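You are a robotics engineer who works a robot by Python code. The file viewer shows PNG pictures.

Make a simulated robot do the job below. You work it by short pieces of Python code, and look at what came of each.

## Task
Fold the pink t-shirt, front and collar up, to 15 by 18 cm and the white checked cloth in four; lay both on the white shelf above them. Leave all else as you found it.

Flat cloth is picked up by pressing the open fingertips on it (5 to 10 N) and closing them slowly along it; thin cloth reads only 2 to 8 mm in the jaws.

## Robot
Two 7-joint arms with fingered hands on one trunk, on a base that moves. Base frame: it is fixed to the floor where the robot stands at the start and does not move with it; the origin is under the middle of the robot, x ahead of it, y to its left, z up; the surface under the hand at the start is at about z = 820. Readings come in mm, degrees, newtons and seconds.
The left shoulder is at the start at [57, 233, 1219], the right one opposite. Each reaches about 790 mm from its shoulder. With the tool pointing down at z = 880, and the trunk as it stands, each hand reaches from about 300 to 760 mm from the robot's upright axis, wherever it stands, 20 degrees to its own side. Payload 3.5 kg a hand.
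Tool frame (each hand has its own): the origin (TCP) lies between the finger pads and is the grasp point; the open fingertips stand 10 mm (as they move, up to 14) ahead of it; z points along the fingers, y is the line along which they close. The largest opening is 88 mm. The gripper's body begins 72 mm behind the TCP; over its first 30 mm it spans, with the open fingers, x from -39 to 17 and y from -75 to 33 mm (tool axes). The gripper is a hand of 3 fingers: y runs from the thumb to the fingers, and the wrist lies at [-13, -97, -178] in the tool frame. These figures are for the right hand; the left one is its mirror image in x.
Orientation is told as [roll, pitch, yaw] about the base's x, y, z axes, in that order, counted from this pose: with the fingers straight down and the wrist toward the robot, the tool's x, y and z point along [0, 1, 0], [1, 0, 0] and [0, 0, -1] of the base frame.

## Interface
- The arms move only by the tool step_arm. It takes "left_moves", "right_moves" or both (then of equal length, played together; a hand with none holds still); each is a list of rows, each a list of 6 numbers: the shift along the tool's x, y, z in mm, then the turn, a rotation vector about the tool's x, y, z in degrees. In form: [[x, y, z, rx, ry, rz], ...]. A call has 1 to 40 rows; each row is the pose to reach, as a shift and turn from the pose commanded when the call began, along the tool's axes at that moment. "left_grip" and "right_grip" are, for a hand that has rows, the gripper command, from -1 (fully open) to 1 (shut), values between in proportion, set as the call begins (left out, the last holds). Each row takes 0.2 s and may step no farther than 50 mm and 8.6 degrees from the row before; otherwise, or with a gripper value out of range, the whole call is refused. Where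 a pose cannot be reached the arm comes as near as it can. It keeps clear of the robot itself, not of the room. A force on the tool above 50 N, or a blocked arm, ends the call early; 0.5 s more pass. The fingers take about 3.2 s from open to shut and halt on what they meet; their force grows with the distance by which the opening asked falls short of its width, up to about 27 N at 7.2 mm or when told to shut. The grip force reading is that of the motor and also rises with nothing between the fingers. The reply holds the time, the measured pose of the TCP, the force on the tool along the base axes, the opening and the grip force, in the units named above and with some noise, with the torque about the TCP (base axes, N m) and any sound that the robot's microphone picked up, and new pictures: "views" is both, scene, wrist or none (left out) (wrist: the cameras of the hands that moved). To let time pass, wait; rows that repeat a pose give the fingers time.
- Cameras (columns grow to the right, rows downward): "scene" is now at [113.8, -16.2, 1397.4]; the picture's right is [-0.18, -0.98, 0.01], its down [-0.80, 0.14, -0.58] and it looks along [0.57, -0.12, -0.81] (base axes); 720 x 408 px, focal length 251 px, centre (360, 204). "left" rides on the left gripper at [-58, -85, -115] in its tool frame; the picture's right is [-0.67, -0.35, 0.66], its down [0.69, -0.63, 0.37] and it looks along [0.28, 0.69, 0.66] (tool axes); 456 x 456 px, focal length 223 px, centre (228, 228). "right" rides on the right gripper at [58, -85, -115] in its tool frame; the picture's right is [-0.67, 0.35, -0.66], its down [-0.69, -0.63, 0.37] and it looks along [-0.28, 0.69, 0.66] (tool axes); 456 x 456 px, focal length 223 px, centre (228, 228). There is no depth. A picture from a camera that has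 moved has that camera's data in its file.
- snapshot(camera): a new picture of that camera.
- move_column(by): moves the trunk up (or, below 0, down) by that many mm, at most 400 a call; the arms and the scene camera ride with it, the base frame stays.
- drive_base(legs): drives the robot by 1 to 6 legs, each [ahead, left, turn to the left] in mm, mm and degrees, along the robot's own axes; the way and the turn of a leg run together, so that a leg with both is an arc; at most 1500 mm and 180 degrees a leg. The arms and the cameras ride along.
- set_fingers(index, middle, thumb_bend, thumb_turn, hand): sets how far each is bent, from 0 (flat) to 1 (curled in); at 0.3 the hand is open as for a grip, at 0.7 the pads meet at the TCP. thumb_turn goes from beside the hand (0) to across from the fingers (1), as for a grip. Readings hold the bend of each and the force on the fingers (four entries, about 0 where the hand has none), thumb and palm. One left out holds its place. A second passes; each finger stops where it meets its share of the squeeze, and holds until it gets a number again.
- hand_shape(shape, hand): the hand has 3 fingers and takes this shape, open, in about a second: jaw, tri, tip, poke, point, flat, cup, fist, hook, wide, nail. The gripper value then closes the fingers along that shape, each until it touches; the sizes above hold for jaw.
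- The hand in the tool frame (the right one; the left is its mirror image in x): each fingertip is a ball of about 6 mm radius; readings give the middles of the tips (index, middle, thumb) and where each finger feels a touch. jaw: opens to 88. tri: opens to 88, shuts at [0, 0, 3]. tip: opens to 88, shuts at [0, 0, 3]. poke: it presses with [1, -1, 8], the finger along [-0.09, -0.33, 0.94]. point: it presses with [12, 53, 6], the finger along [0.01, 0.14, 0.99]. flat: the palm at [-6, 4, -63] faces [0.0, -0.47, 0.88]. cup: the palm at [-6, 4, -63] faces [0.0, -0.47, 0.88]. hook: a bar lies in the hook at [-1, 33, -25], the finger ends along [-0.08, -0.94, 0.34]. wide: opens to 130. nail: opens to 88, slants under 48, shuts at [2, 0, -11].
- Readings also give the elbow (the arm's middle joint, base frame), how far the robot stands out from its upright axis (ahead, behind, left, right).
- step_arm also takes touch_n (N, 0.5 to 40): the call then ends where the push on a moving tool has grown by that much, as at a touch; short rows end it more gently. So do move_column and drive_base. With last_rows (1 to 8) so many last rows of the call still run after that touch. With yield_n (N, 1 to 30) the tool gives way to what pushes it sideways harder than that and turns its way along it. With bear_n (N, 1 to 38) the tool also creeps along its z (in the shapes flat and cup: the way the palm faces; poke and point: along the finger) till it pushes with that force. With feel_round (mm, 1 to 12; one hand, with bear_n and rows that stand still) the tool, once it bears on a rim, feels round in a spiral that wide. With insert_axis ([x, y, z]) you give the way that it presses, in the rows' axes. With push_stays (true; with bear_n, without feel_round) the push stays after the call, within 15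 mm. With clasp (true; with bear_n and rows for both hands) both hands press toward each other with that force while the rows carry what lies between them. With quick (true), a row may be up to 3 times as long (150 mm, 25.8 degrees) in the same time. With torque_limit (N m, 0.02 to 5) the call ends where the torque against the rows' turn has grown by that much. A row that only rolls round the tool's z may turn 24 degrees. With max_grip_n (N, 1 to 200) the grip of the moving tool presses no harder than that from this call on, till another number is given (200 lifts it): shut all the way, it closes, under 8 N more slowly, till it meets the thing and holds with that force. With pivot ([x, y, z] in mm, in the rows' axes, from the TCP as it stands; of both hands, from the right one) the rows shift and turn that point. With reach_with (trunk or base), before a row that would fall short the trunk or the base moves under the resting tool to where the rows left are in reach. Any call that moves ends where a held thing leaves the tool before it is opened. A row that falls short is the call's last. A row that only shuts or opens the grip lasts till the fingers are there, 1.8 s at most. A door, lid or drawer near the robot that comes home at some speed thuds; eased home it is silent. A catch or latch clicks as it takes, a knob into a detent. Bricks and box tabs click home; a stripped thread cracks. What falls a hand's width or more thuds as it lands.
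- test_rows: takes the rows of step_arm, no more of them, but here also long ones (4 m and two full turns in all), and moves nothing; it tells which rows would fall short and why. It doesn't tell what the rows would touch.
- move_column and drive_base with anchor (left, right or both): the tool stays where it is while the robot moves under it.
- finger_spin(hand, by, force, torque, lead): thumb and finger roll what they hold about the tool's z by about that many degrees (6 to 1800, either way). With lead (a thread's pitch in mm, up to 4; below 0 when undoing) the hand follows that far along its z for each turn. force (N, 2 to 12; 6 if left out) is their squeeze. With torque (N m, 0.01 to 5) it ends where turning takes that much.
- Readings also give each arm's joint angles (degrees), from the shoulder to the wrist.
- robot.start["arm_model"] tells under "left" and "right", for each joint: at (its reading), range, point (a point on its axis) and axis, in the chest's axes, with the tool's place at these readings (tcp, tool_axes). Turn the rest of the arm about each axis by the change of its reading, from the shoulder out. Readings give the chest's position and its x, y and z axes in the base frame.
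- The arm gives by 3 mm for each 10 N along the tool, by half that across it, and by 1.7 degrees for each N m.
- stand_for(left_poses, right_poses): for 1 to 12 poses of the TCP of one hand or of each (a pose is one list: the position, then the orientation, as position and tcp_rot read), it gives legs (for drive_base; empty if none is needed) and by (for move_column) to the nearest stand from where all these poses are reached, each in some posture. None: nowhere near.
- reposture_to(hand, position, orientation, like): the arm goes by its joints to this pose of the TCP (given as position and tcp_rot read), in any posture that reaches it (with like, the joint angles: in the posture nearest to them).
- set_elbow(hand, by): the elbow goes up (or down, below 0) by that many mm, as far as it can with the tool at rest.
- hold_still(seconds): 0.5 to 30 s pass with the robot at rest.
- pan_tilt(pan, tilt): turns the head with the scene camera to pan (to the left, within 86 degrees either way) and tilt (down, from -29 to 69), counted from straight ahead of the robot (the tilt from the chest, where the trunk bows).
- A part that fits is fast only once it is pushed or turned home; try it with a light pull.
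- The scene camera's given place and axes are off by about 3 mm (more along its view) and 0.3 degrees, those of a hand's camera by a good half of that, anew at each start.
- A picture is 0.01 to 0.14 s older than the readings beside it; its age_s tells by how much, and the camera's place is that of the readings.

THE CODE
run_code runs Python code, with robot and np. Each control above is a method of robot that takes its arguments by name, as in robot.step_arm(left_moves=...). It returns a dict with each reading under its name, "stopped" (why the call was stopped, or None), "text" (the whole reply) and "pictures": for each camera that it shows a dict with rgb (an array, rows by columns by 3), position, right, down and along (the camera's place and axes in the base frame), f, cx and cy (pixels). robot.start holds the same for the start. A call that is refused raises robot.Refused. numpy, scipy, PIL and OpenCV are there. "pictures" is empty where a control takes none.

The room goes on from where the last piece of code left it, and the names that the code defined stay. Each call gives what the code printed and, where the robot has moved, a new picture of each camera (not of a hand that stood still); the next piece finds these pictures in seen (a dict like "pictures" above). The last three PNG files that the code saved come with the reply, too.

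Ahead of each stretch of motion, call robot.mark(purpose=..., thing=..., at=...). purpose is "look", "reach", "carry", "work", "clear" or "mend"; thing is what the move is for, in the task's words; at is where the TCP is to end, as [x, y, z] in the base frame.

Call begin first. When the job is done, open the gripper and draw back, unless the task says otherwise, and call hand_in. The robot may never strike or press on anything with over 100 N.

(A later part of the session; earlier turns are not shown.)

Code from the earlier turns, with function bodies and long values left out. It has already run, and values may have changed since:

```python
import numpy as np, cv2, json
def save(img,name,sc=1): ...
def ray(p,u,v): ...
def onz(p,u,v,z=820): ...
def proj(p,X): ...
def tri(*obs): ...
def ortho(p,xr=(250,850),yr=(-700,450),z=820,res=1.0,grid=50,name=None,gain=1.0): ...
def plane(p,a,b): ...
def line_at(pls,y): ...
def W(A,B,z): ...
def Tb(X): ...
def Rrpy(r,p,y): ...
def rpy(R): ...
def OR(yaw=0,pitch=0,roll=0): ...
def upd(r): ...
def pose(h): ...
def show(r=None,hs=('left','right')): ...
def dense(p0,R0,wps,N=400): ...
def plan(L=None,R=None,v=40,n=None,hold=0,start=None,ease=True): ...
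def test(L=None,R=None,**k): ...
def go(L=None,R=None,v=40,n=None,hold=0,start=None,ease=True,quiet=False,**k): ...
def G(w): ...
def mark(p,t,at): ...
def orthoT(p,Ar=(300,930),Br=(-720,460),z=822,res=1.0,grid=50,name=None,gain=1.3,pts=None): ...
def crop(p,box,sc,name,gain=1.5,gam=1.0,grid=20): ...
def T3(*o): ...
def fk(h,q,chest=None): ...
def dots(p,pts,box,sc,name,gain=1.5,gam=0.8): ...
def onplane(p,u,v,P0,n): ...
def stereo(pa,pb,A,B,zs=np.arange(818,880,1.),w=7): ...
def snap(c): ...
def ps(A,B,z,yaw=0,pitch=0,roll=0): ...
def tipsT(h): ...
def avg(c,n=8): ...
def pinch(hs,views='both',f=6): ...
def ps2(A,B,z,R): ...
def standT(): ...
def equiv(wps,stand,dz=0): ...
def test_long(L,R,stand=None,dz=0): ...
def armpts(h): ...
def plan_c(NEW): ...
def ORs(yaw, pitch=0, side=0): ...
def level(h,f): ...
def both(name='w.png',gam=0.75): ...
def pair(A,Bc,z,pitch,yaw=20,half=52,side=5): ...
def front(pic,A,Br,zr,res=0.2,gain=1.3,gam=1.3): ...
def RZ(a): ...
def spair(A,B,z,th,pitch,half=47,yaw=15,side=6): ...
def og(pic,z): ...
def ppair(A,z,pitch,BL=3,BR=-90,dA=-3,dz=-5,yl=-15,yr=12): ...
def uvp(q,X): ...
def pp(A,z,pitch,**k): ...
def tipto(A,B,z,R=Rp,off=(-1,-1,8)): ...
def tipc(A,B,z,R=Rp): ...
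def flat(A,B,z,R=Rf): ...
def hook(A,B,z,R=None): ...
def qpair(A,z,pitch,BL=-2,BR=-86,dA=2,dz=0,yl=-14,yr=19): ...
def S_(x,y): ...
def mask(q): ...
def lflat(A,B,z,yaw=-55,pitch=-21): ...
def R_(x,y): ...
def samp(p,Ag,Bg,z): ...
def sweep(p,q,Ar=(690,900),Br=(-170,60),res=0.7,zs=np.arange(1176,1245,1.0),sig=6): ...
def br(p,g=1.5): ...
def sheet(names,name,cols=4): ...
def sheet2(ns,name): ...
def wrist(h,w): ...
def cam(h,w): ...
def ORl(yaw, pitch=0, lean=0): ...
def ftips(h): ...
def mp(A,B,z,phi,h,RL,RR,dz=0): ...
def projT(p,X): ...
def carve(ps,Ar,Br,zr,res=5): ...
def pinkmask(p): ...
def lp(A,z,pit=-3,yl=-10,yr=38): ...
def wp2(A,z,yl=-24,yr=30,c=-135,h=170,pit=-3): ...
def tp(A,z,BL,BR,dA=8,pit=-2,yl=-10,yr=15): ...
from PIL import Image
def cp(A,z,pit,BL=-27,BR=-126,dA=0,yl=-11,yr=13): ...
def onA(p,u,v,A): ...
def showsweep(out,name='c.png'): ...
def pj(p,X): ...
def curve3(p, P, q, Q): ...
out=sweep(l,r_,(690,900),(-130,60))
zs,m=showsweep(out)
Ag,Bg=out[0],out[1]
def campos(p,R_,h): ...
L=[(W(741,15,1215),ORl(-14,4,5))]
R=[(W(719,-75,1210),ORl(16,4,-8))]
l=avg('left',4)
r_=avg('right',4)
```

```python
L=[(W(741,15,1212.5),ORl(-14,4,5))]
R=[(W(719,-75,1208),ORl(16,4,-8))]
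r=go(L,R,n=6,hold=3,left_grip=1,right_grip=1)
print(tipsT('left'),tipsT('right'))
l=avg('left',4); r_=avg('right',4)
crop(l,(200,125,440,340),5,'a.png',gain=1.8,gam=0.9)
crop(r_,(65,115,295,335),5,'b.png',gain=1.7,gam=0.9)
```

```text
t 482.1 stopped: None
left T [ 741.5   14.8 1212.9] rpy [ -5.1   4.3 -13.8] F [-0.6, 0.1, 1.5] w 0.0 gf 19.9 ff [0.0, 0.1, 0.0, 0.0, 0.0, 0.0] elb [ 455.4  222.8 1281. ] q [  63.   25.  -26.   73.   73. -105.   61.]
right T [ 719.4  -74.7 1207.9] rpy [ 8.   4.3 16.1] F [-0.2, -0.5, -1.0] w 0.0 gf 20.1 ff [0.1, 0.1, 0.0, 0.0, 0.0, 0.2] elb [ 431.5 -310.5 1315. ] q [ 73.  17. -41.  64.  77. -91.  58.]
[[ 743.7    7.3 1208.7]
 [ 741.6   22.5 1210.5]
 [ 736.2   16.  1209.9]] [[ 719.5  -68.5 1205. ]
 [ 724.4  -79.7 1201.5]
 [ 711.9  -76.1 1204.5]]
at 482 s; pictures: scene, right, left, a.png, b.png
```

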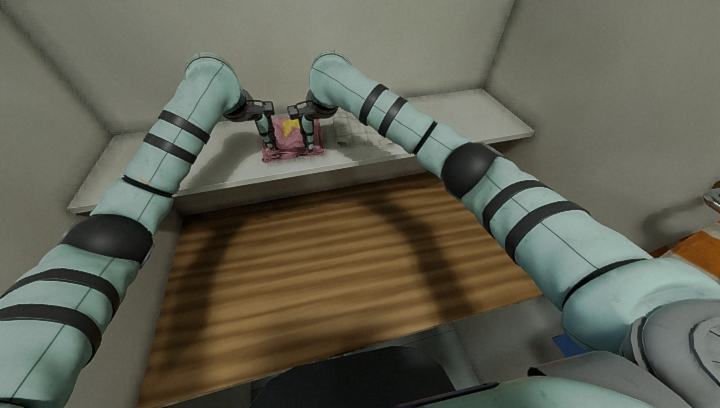

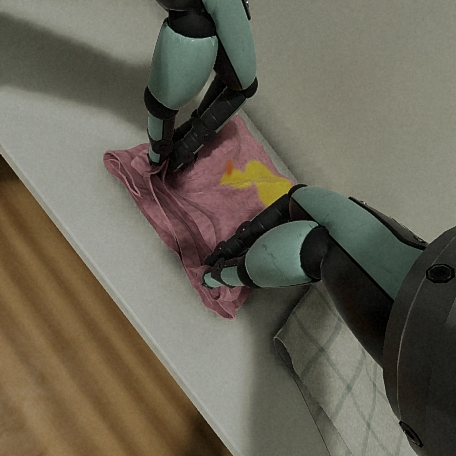

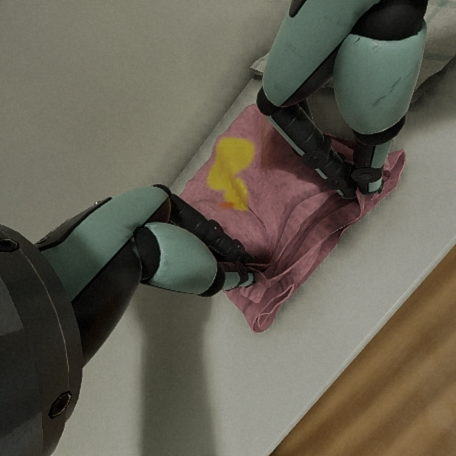

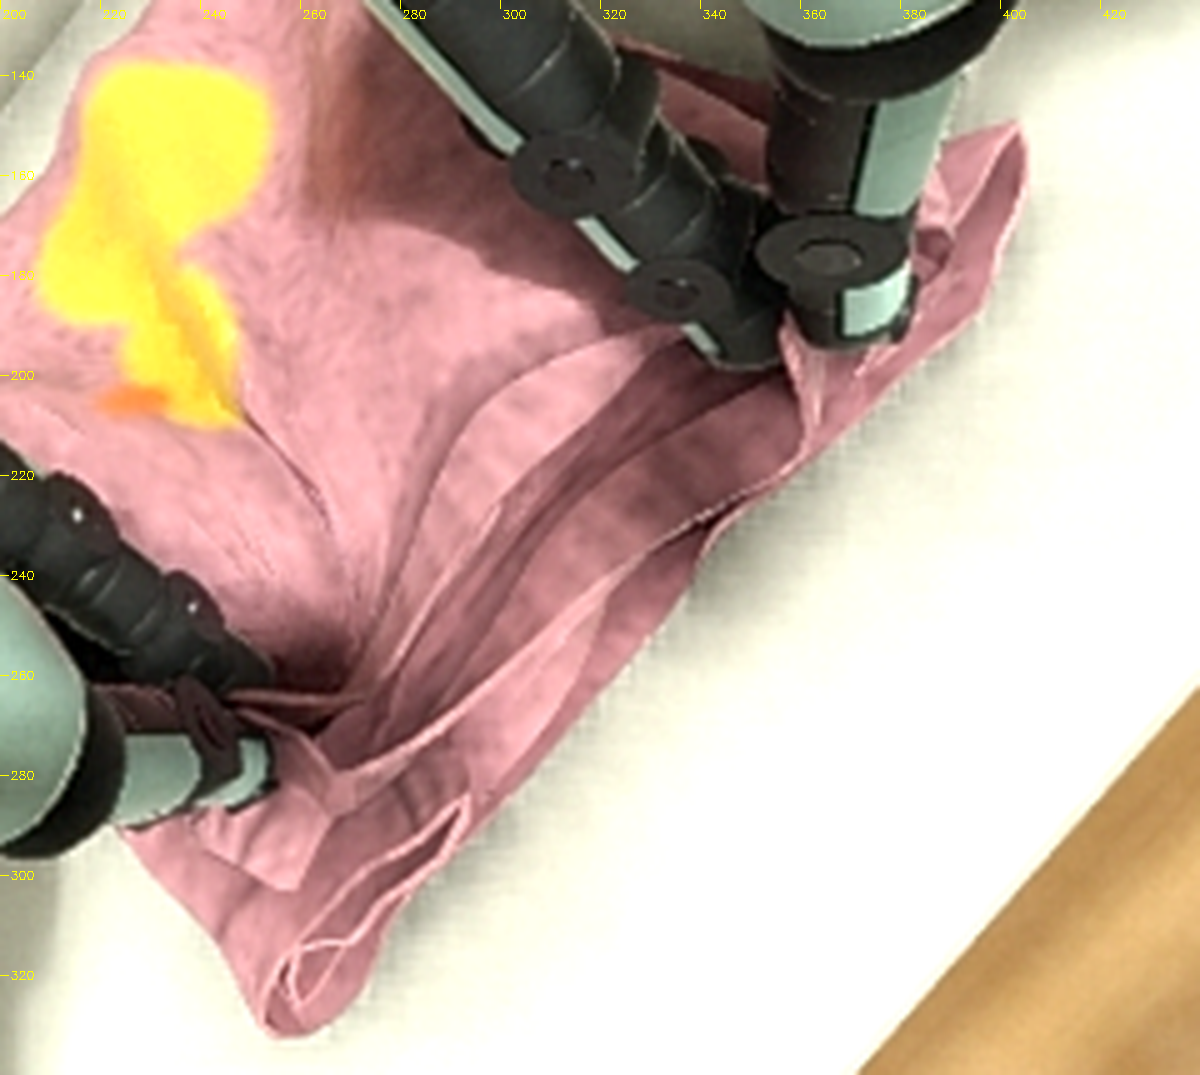

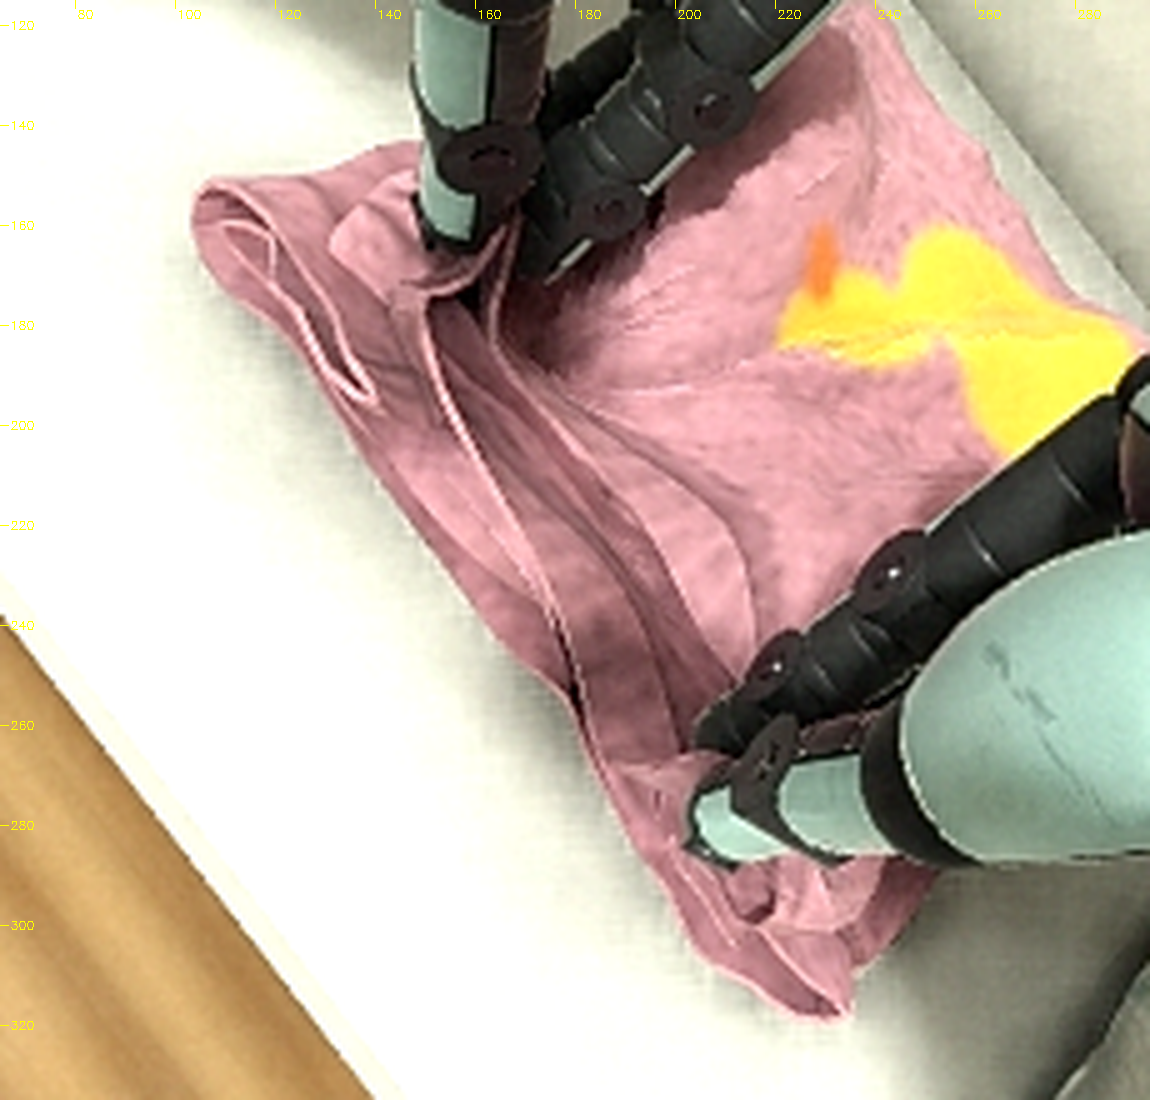

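```python
print('hem L',T3((l,256,332),(r_,104,157)))
print('hem R',T3((l,404,151),(r_,234,318)))
print('flap end',T3((l,293,285),(r_,139,195)))
print('L sh corner',T3((l,259,303),(r_,131,164)))
print('beak',T3((l,220,205),(r_,230,160)))
print('shelf edge',Tb(onz(l,371,340,1180)),Tb(onz(l,440,262,1180)),Tb(onz(r_,65,229,1180)),Tb(onz(r_,150,335,1180)))
s=avg('scene',4)
a=orthoT(l,(660,900),(-140,70),z=1198,res=0.3,grid=20,gain=1.6)
b=orthoT(r_,(660,900),(-140,70),z=1198,res=0.3,grid=20,gain=1.6)
Image.fromarray(np.hstack([a,b]).astype(np.uint8)).save('c.png')
```

```text
hem L (array([ 716.7,   41.8, 1184.8]), [0.8, 0.8])
hem R (array([ 712.9, -109.2, 1195. ]), [1.1, 1.1])
flap end (array([ 711.6,   -1.8, 1199.9]), [0.8, 0.8])
L sh corner (array([ 722.5,   22.5, 1198.3]), [1.1, 1.1])
beak (array([ 788.8,  -13.1, 1219.7]), [0.6, 0.6])
shelf edge [ 665.8   -5.2 1180. ] [ 665.2  -61.  1180. ] [ 668.8    4.4 1180. ] [ 669.4  -79.6 1180. ]
at 484 s; pictures: c.png
```

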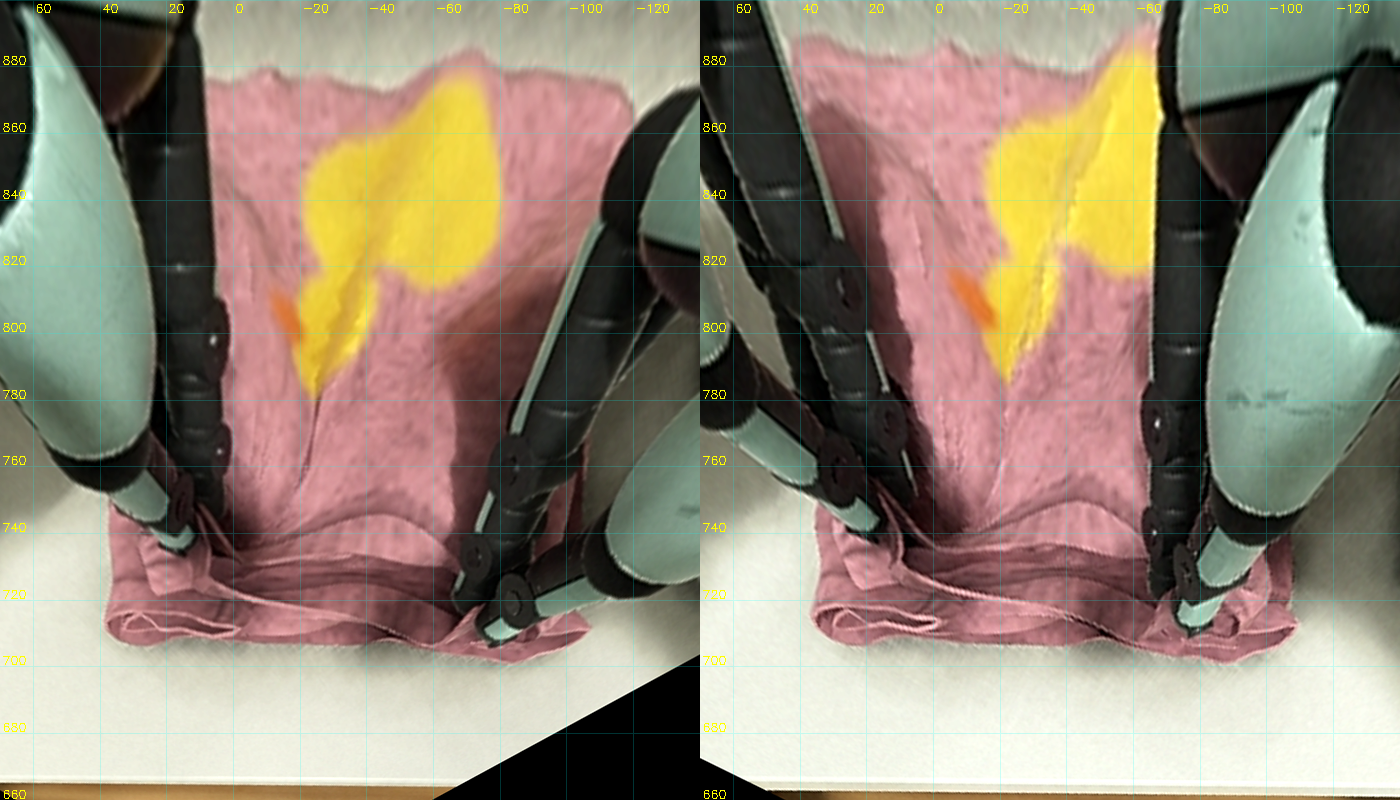

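```python
mark('work','pink t-shirt',W(705,-30,1208))
L=[(W(733,16,1213),ORl(-14,2,5))]
R=[(W(715,-76,1209),ORl(16,2,-8))]
r=go(L,R,n=2)
L=[(W(719,17,1207),ORl(-14,-2,5))]
R=[(W(702,-77,1204),ORl(16,-2,-8))]
r=go(L,R,n=5,ease=False,left_grip=G(24),right_grip=G(24))
print(tipsT('left'),tipsT('right'))
l=avg('left',4); r_=avg('right',4)
crop(l,(200,125,440,340),5,'a.png',gain=1.8,gam=0.9)
crop(r_,(65,115,295,335),5,'b.png',gain=1.7,gam=0.9)
a=orthoT(l,(660,900),(-140,70),z=1198,res=0.3,grid=20,gain=1.6)
b=orthoT(r_,(660,900),(-140,70),z=1198,res=0.3,grid=20,gain=1.6)
Image.fromarray(np.hstack([a,b]).astype(np.uint8)).save('c.png')
```

```text
t 484.3 stopped: None
left T [ 732.1   15.9 1213.1] rpy [ -5.1   1.8 -13.7] F [-0.6, 1.3, 0.9] w 0.0 gf 19.9 ff [0.0, 0.0, 0.1, 0.0, 0.0, 0.0] elb [ 449.2  233.2 1270. ] q [  60.   26.  -26.   79.   71. -104.   63.]
right T [ 714.6  -76.8 1209.7] rpy [ 7.9  2.2 16.1] F [0.2, 0.3, -0.9] w 0.0 gf 20.0 ff [0.0, 0.0, 0.0, 0.1, 0.1, 0.0] elb [ 428.7 -320.9 1308. ] q [ 71.  19. -41.  68.  76. -90.  60.]
t 485.7 stopped: None
left T [ 719.    17.1 1207.1] rpy [ -4.8  -2.1 -14. ] F [0.6, -0.3, 0.7] w 24.2 gf 0.0 ff [0.0, 0.1, 0.0, 0.1, 0.1, 0.1] elb [ 439.2  250.1 1255. ] q [  56.   28.  -28.   87.   68. -102.   65.]
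right T [ 702.3  -76.9 1204. ] rpy [ 8.  -2.1 16.1] F [1.0, 0.2, -1.7] w 24.4 gf 0.0 ff [0.0, 0.0, 0.1, 0.0, 0.0, 0.0] elb [ 421.1 -341.9 1294. ] q [ 68.  22. -43.  78.  72. -87.  64.]
[[ 735.9    7.5 1205.2]
 [ 737.8   21.3 1203.9]
 [ 700.5   21.8 1204.1]] [[ 718.7  -66.1 1202.5]
 [ 722.4  -80.6 1199.3]
 [ 684.3  -81.7 1201. ]]
at 486 s; pictures: scene, right, left, a.png, b.png, c.png
```

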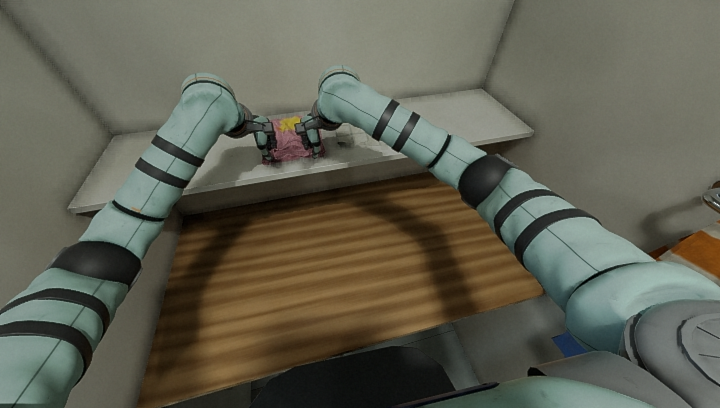

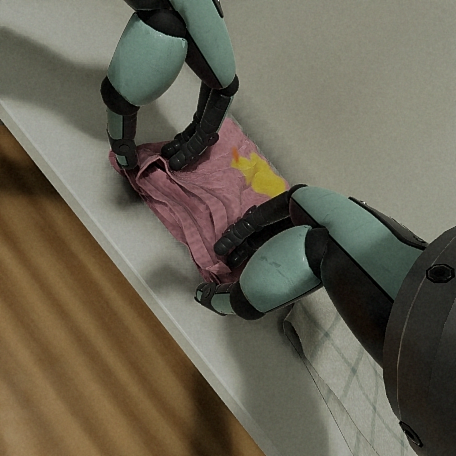

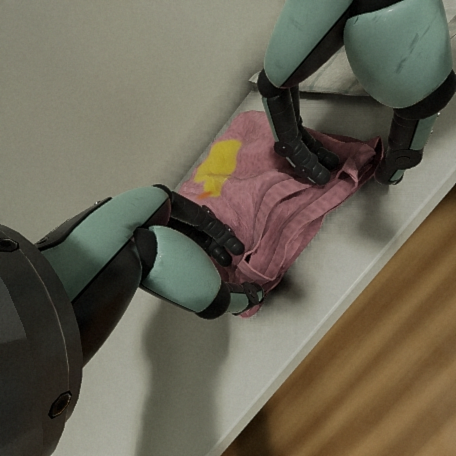

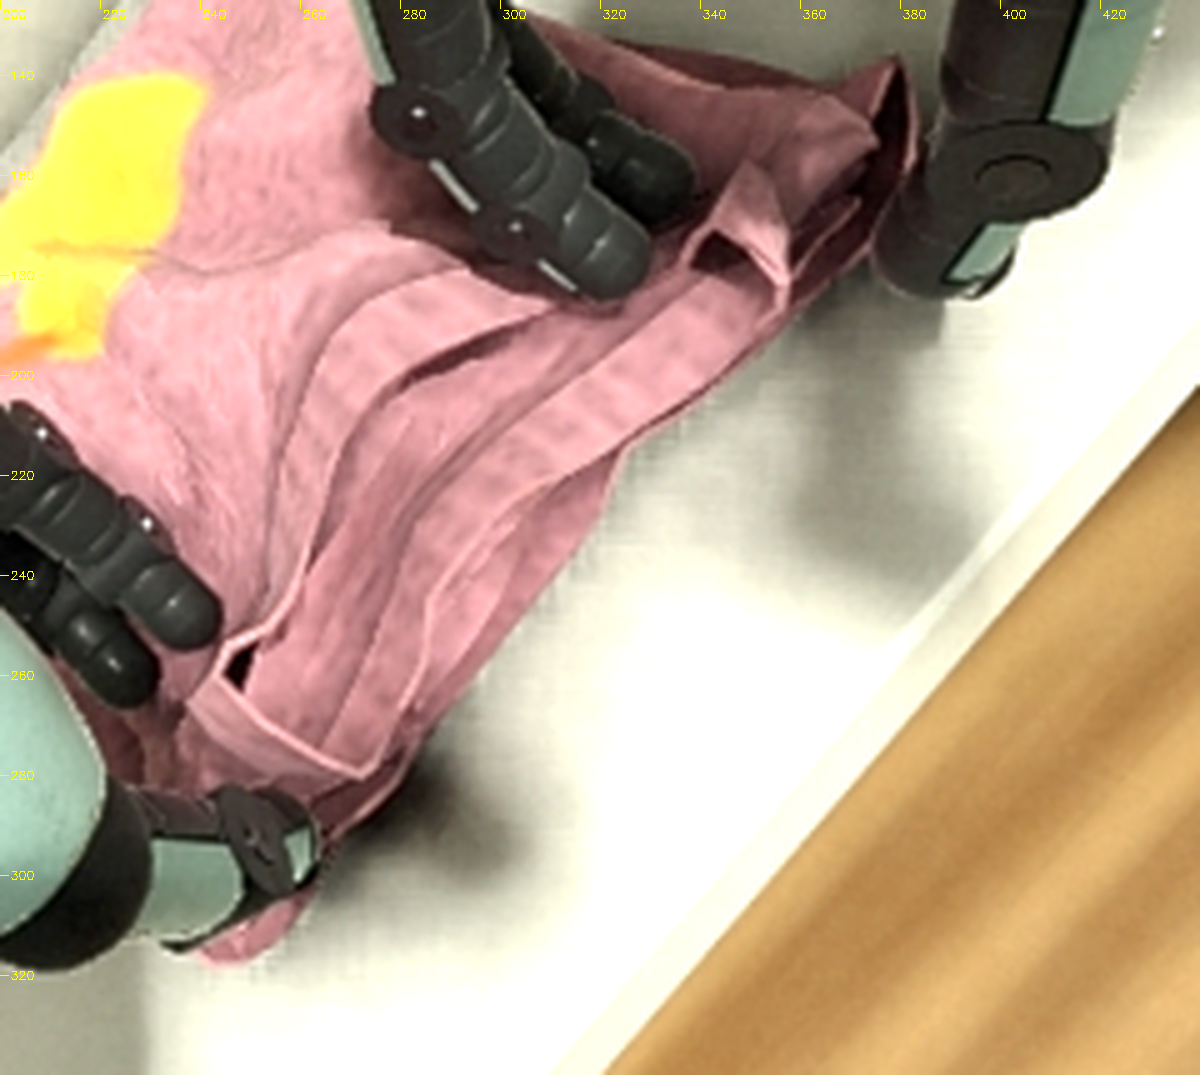

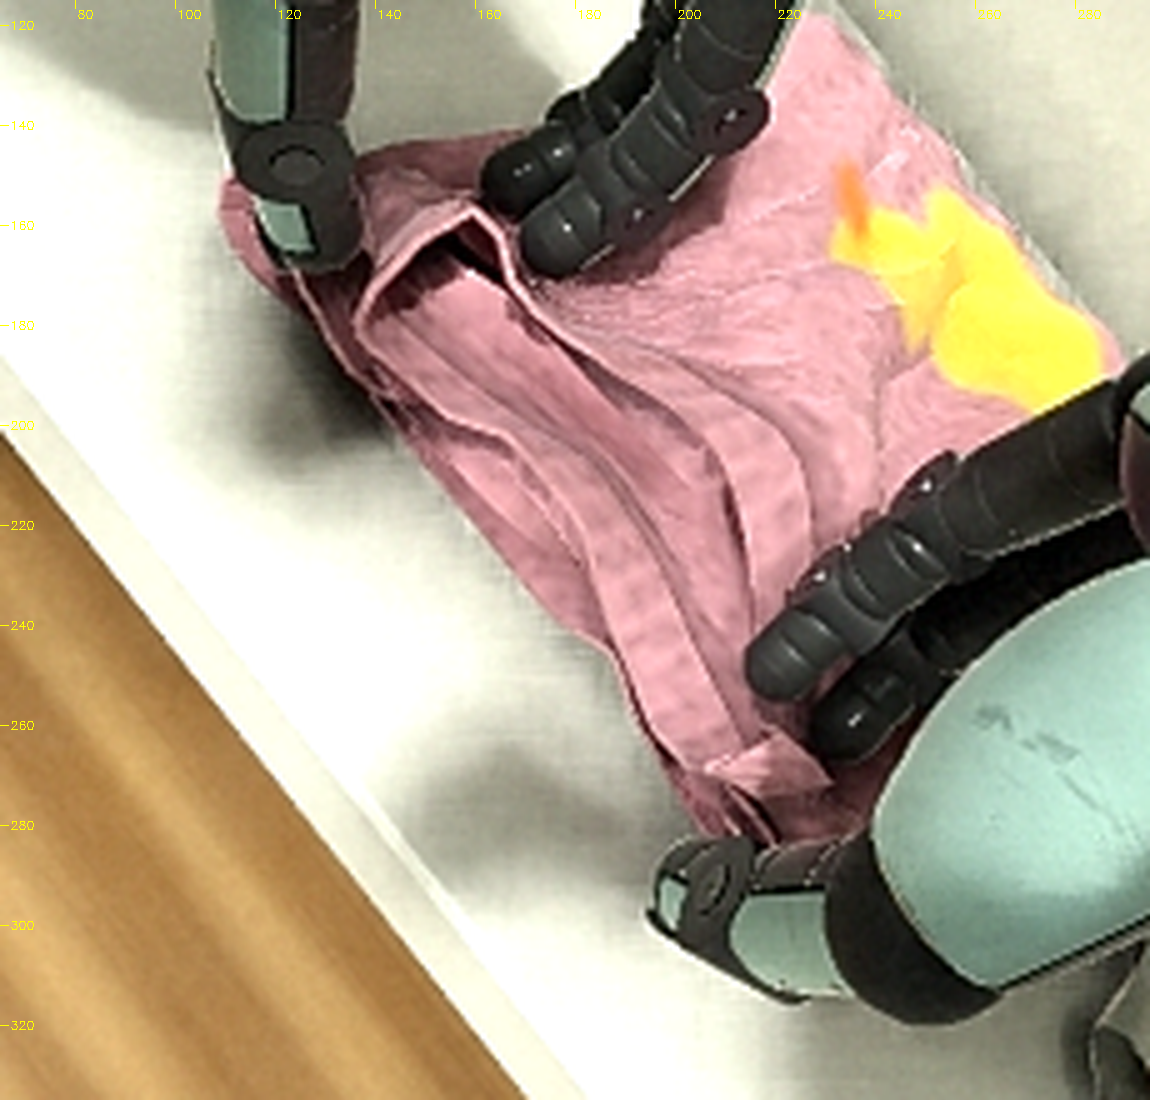

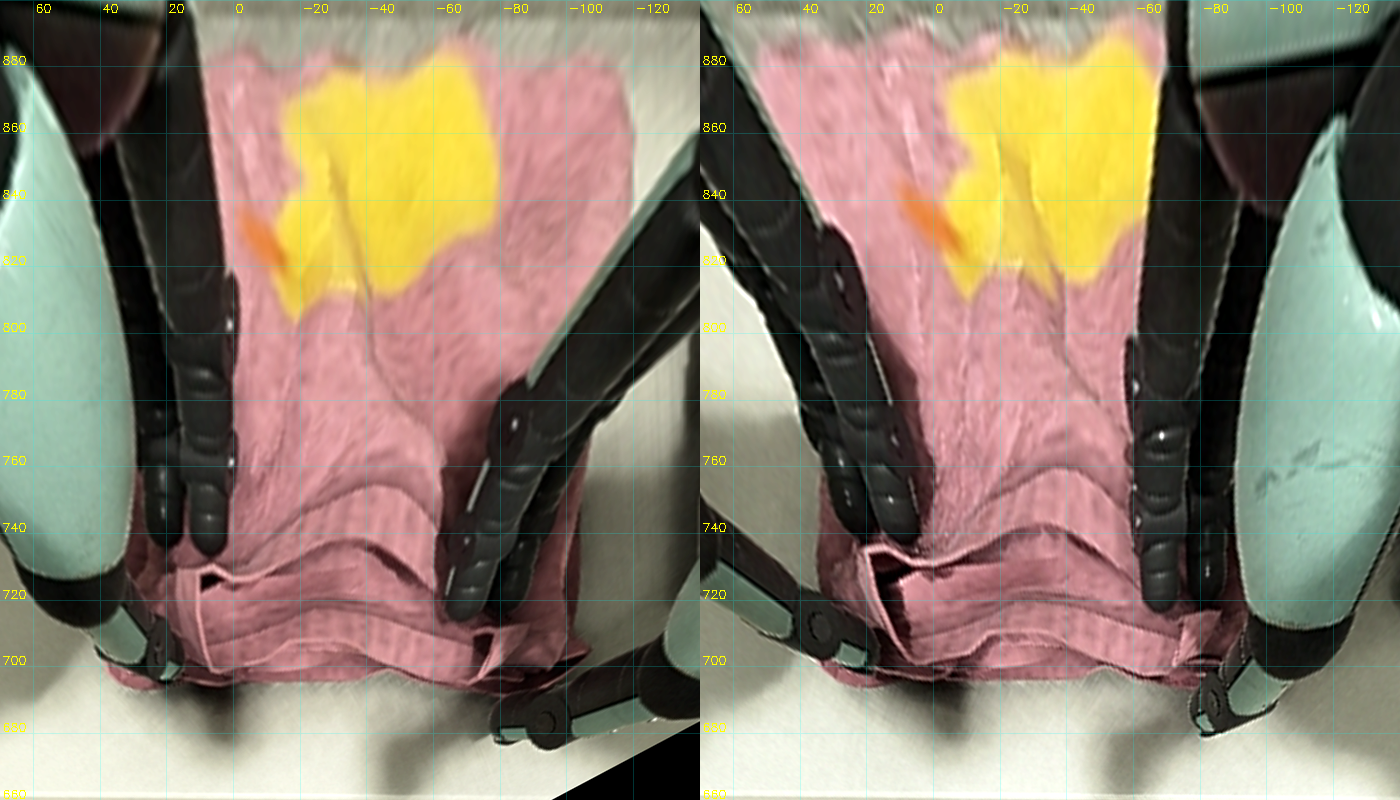

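```python
print('Ltip',T3((l,273,280),(r_,137,181)))
print('Rtip',T3((l,357,182),(r_,206,269)))
print('hem R',T3((l,379,136),(r_,226,300)))
print('hem kink',T3((l,324,216),(r_,187,245)))
print('L arch',T3((l,244,259),(r_,159,157)))
print('beak',T3((l,199,197),(r_,234,148)))
print('hem L',Tb(onz(l,246,318,1184)),Tb(onz(r_,109,156,1184)))
s=avg('scene',6)
crop(s,(252,105,342,175),14,'sc.png',gain=1.2)
a=orthoT(s,(660,940),(-180,100),z=1200,res=0.3,grid=20,gain=1.2,name='c.png')
```

```text
Ltip (array([ 699.8,    5.8, 1198.6]), [1.4, 1.4])
Rtip (array([ 694.5,  -71.2, 1203.7]), [1.1, 1.1])
hem R (array([ 690.5,  -93.3, 1213.1]), [3.9, 3.9])
hem kink (array([ 708.4,  -49.5, 1185.8]), [1.1, 1.1])
L arch (array([ 711.6,    6.6, 1218.8]), [0.9, 0.9])
beak (array([ 793. ,   -4.8, 1222.8]), [0.6, 0.6])
hem L [ 704.8   40.7 1184. ] [ 707.1   40.4 1184. ]
at 486 s; pictures: sc.png, c.png
```

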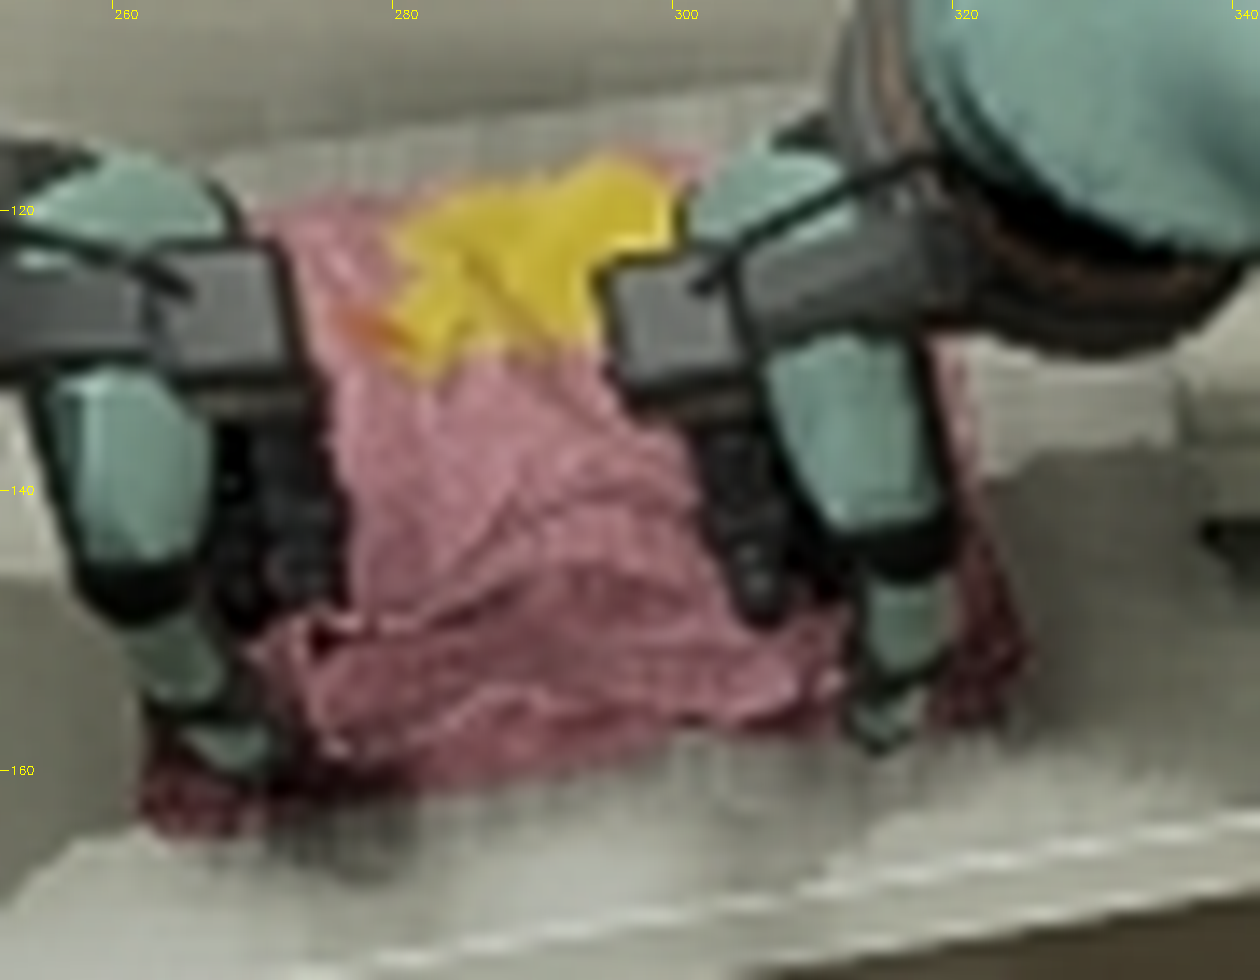

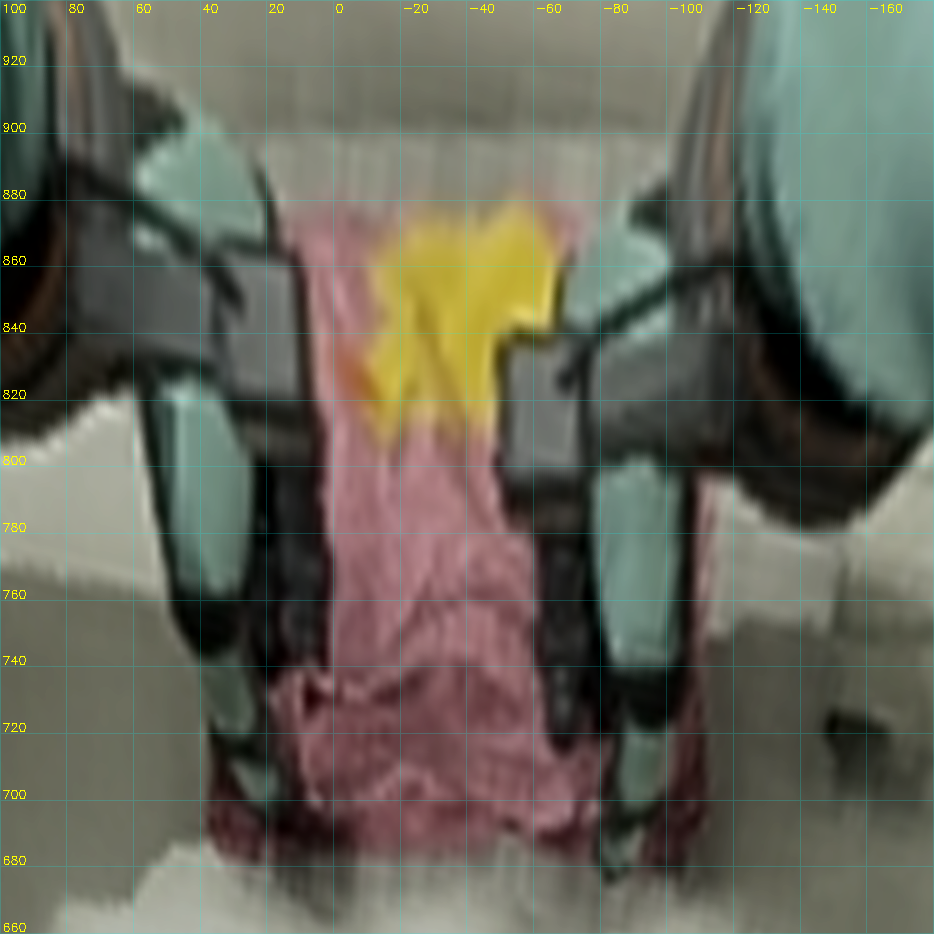

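```python
mark('clear','pink t-shirt',W(740,-30,1275))
L=[(W(719,19,1232),ORl(-14,-2,5)),(W(745,70,1275),ORl(-14,4,5))]
R=[(W(702,-79,1230),ORl(16,-2,-8)),(W(735,-135,1275),ORl(16,4,-8))]
t=test(L,R,v=16)
if 'every row' in t['text']:
    r=go(L,R,v=16)
    l=avg('left',8); r_=avg('right',8); s=avg('scene',8)
    both('w.png')
    a=orthoT(l,(660,900),(-140,70),z=1198,res=0.3,grid=20,gain=1.6)
    b=orthoT(r_,(660,900),(-140,70),z=1198,res=0.3,grid=20,gain=1.6)
    Image.fromarray(np.hstack([a,b]).astype(np.uint8)).save('c.png')
    crop(s,(252,105,342,175),14,'sc.png',gain=1.2)
```

```text
every row is in reach
left fingertips at the last pose, as now bent (base frame): [[763.0, -28.0, 1271.0], [768.0, -14.0, 1270.0], [730.0, -10.0, 1273.0]]
right fingertips at the last pose, as now bent (base frame): [[731.0, -211.0, 1271.0], [733.0, -225.0, 1268.0], [695.0, -222.0, 1274.0]]
t 487.9 stopped: None
left T [ 745.7   70.1 1274.7] rpy [ -5.1   4.1 -14.3] F [-0.2, 0.8, 1.3] w 24.2 gf 0.1 ff [0.1, 0.0, 0.0, 0.1, 0.0, 0.0] elb [ 459.7  255.5 1315. ] q [  66.   32.  -23.   74.   83. -111.   60.]
right T [ 734.7 -135.3 1274.5] rpy [ 8.2  3.8 15.9] F [0.0, 0.2, -1.5] w 24.4 gf 0.1 ff [0.1, 0.0, 0.0, 0.0, 0.0, 0.0] elb [ 434.1 -341.4 1353. ] q [ 78.  24. -38.  62.  87. -96.  54.]
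at 488 s; pictures: scene, right, left, w.png, c.png, sc.png
```

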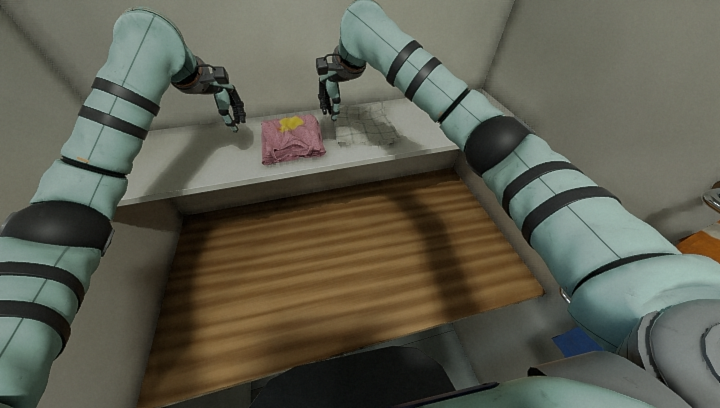

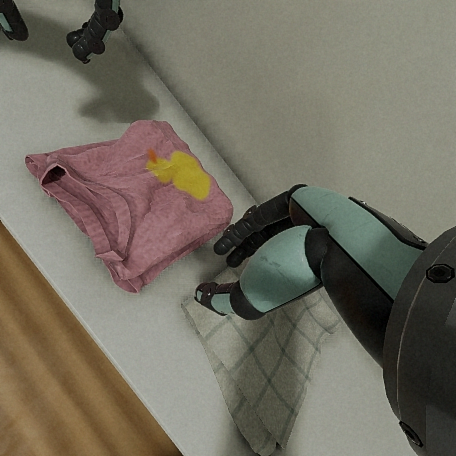

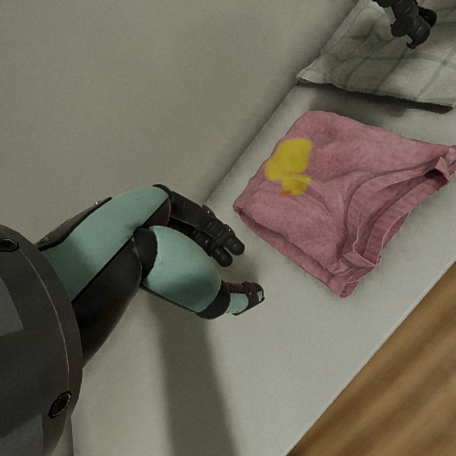

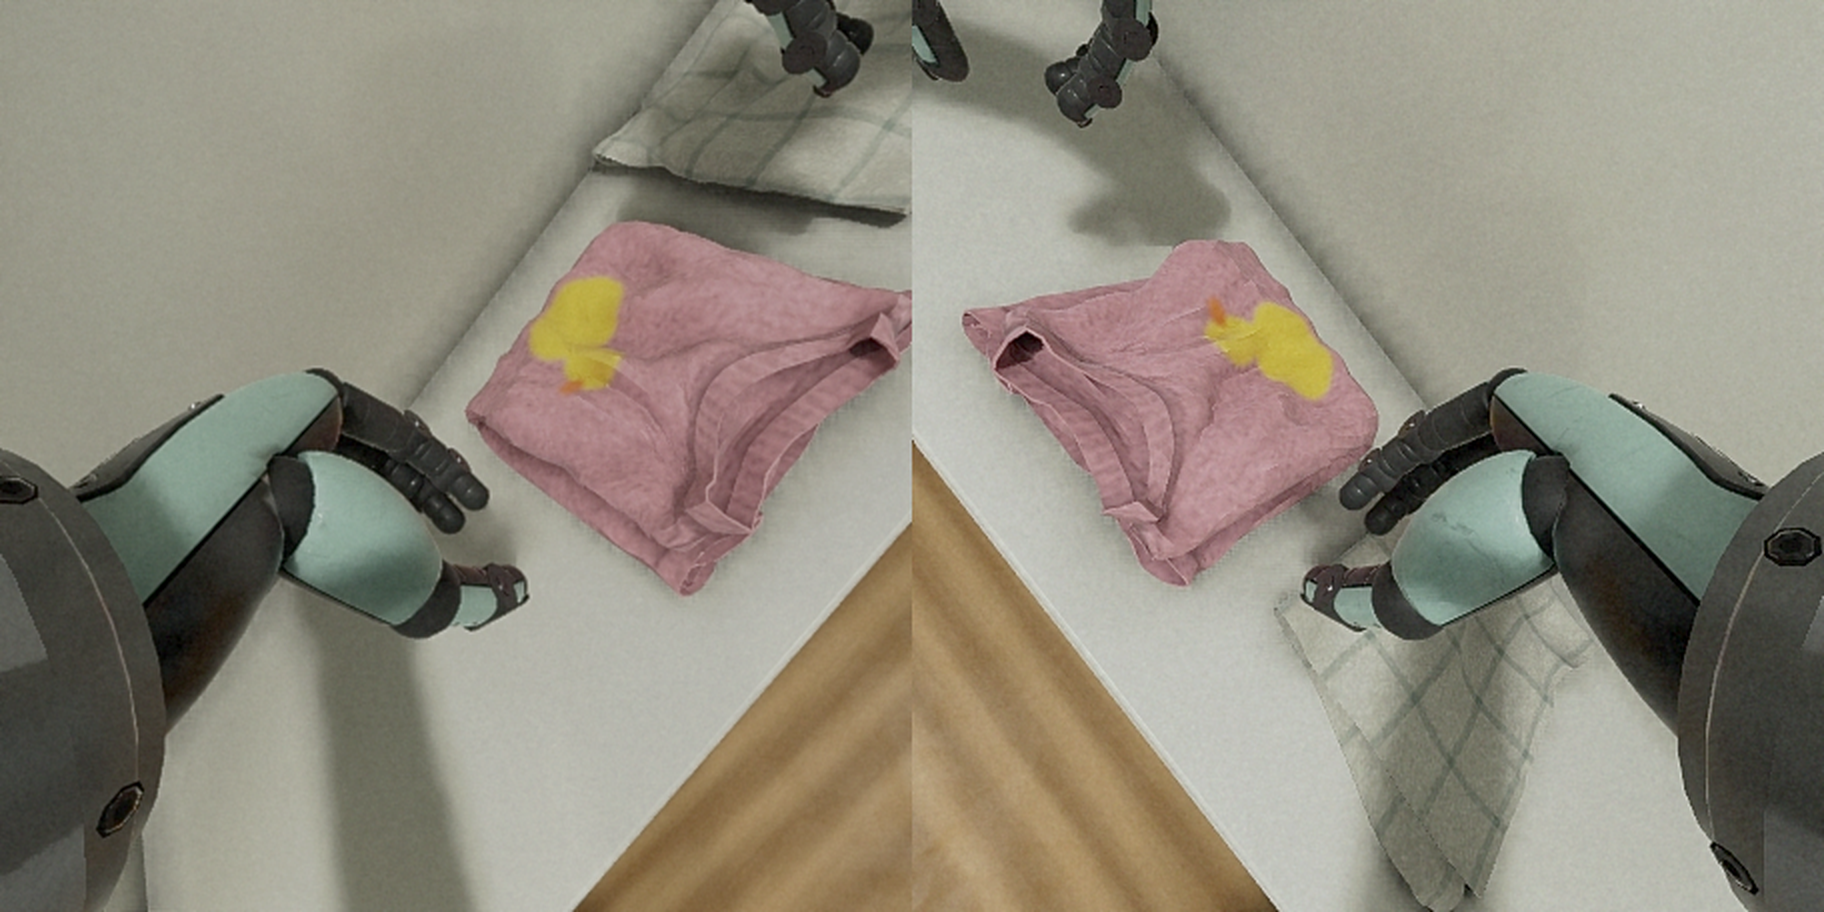

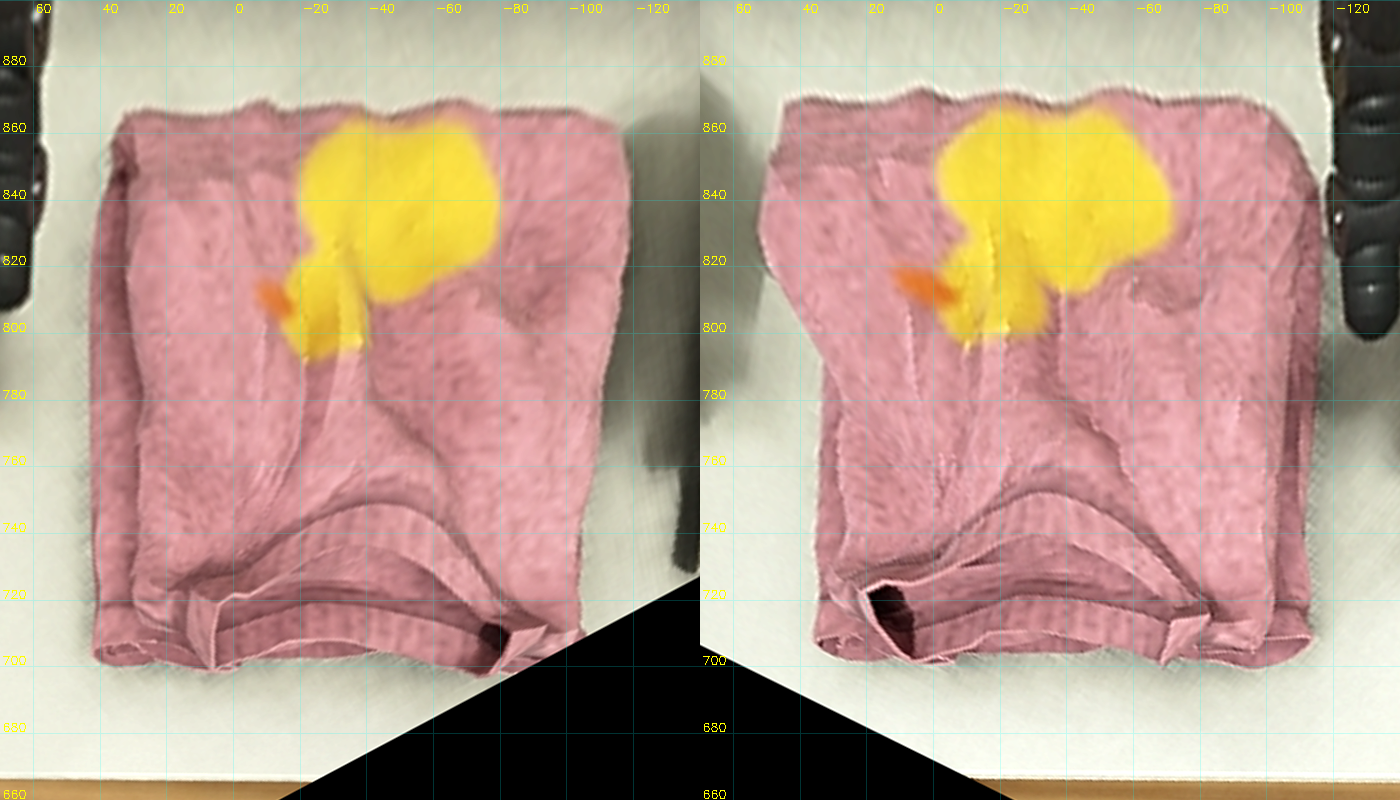

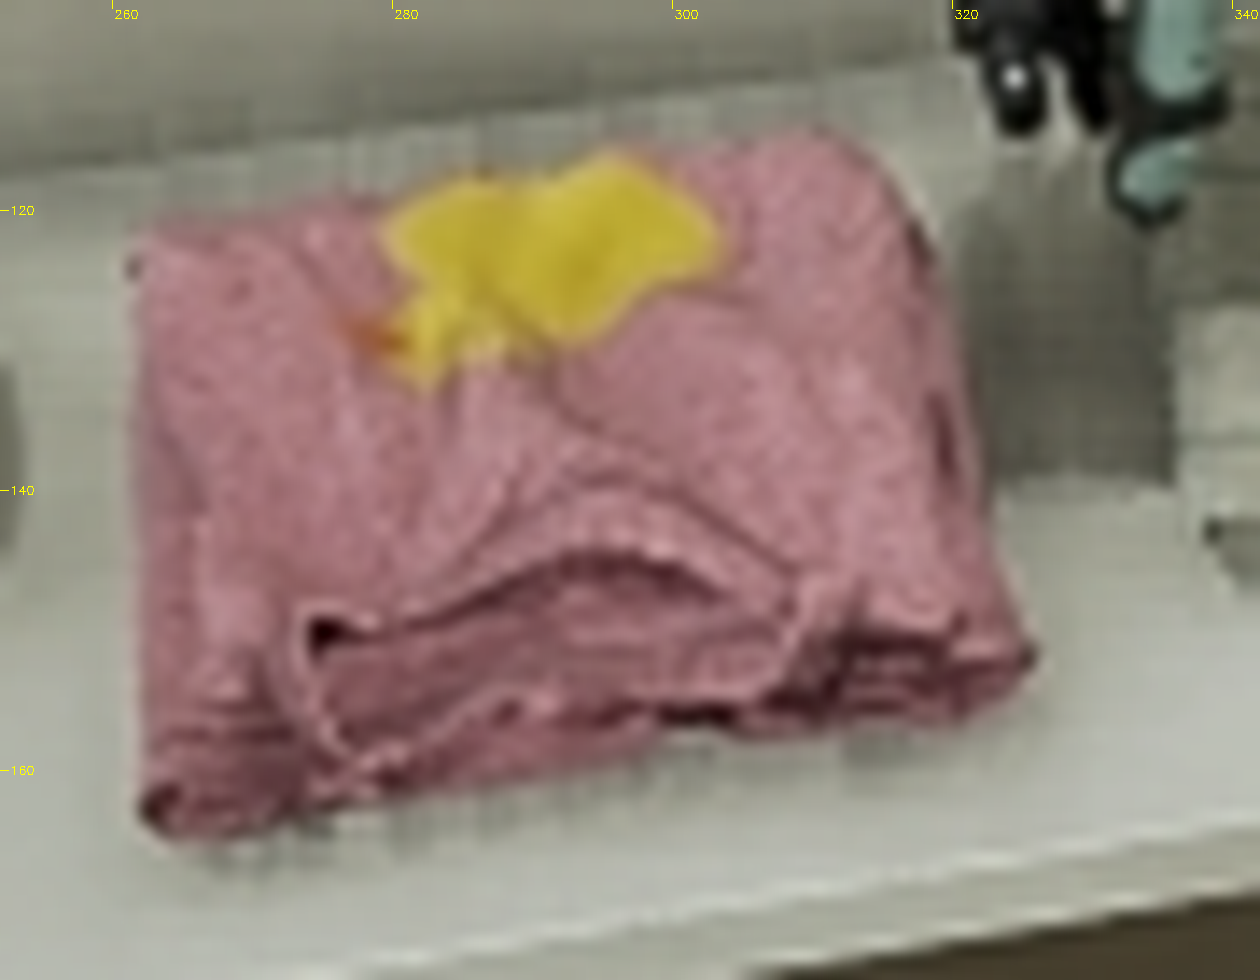

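```python
out=sweep(l,r_,(685,880),(-125,55))
zs,m=showsweep(out)
Ag,Bg=out[0],out[1]
print('B   ',np.round(Bg[0,::14]).astype(int))
for i in range(0,zs.shape[0],14): print(int(Ag[i,0]),np.round(zs[i,::14]-1180).astype(int))
crop(l,(225,100,456,305),5,'a.png',gain=1.8,gam=0.9)
crop(r_,(15,105,245,305),5,'b.png',gain=1.7,gam=0.9)
```

```text
B    [  55   45   35   26   16    6   -4  -14  -23  -33  -43  -53  -63  -72
  -82  -92 -102 -112 -121]
880 [55 56 53 52 51 50 64 50 46 46 50 49 49 59 50 50 49 45 59]
870 [31 53 54 53 53 52 55 54 52 52 52 51 51 52 52 52 53 52 -1]
860 [47 64 60 61 61 62 62 60 59 58 60 60 61 61 58 59 58 53 15]
850 [-1 29 64 64 64 41 64 64 64 64 44 38 64 64 64 64 43 53 16]
840 [59 10 32 64 52 54 51 55 51  7 52 40 61 59 51 50 54 52 43]
830 [64 24 15 -4 63 60 60 58 61 61 61 59 28 29 30 64 60 50 49]
821 [12 23 40 41 25 62 63 64 35 63 63 64 29 28  4  5 28 30 10]
811 [ 5 21 42 42 59 38 55  1 35 10 24 58 47 -1  4 50 53 32 30]
801 [ 3  4 40 42 45 56  6 51 18 10 14 60 35 28 33 63 26 26 38]
791 [ 2  4 42 12 64 58 36 15 37 26 30 58 33  4 63  2 24  1 35]
781 [ 2  4 19 34 55 56 36 64 37 38  4 51  0  4 12 33 25 51 13]
772 [ 1  5 19 48  6 34 11 62 53 54 24 23 52 55 38 61 24 50 43]
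762 [ 1 64 19 19 53 54 27 35 11 24 22 25 59 55 36 38 39 22  6]
752 [ 1  6 19 17 62 53 40 10 32 48 26 29 30 13 52 51 39 22  9]
742 [ 2  7 20 16 10 54  2  0 31 14 13 25 21 21 12 44 51 52 44]
732 [ 2  7 20 40 27 27 27 27 33 12 12 19 21 20 -4 36 51 51 46]
723 [ 3  7 19 43 57 31 16 30 30 33 -1 -2 19 19 18 47 50 50  6]
713 [ 4 61 20 37  7  7 20 21 25 26 -1 -2 57 38 18 55 52 16 -4]
703 [-2 -4 57 12 50 22 -3 -4 26 26  9 -1 48 32 46 25 -4 -4 -4]
693 [-4 10 23 29 10 42 21 17 27 28 14  4 -4  1 -4 -4 -4 -4 -4]
at 488 s; pictures: c.png, a.png, b.png
```

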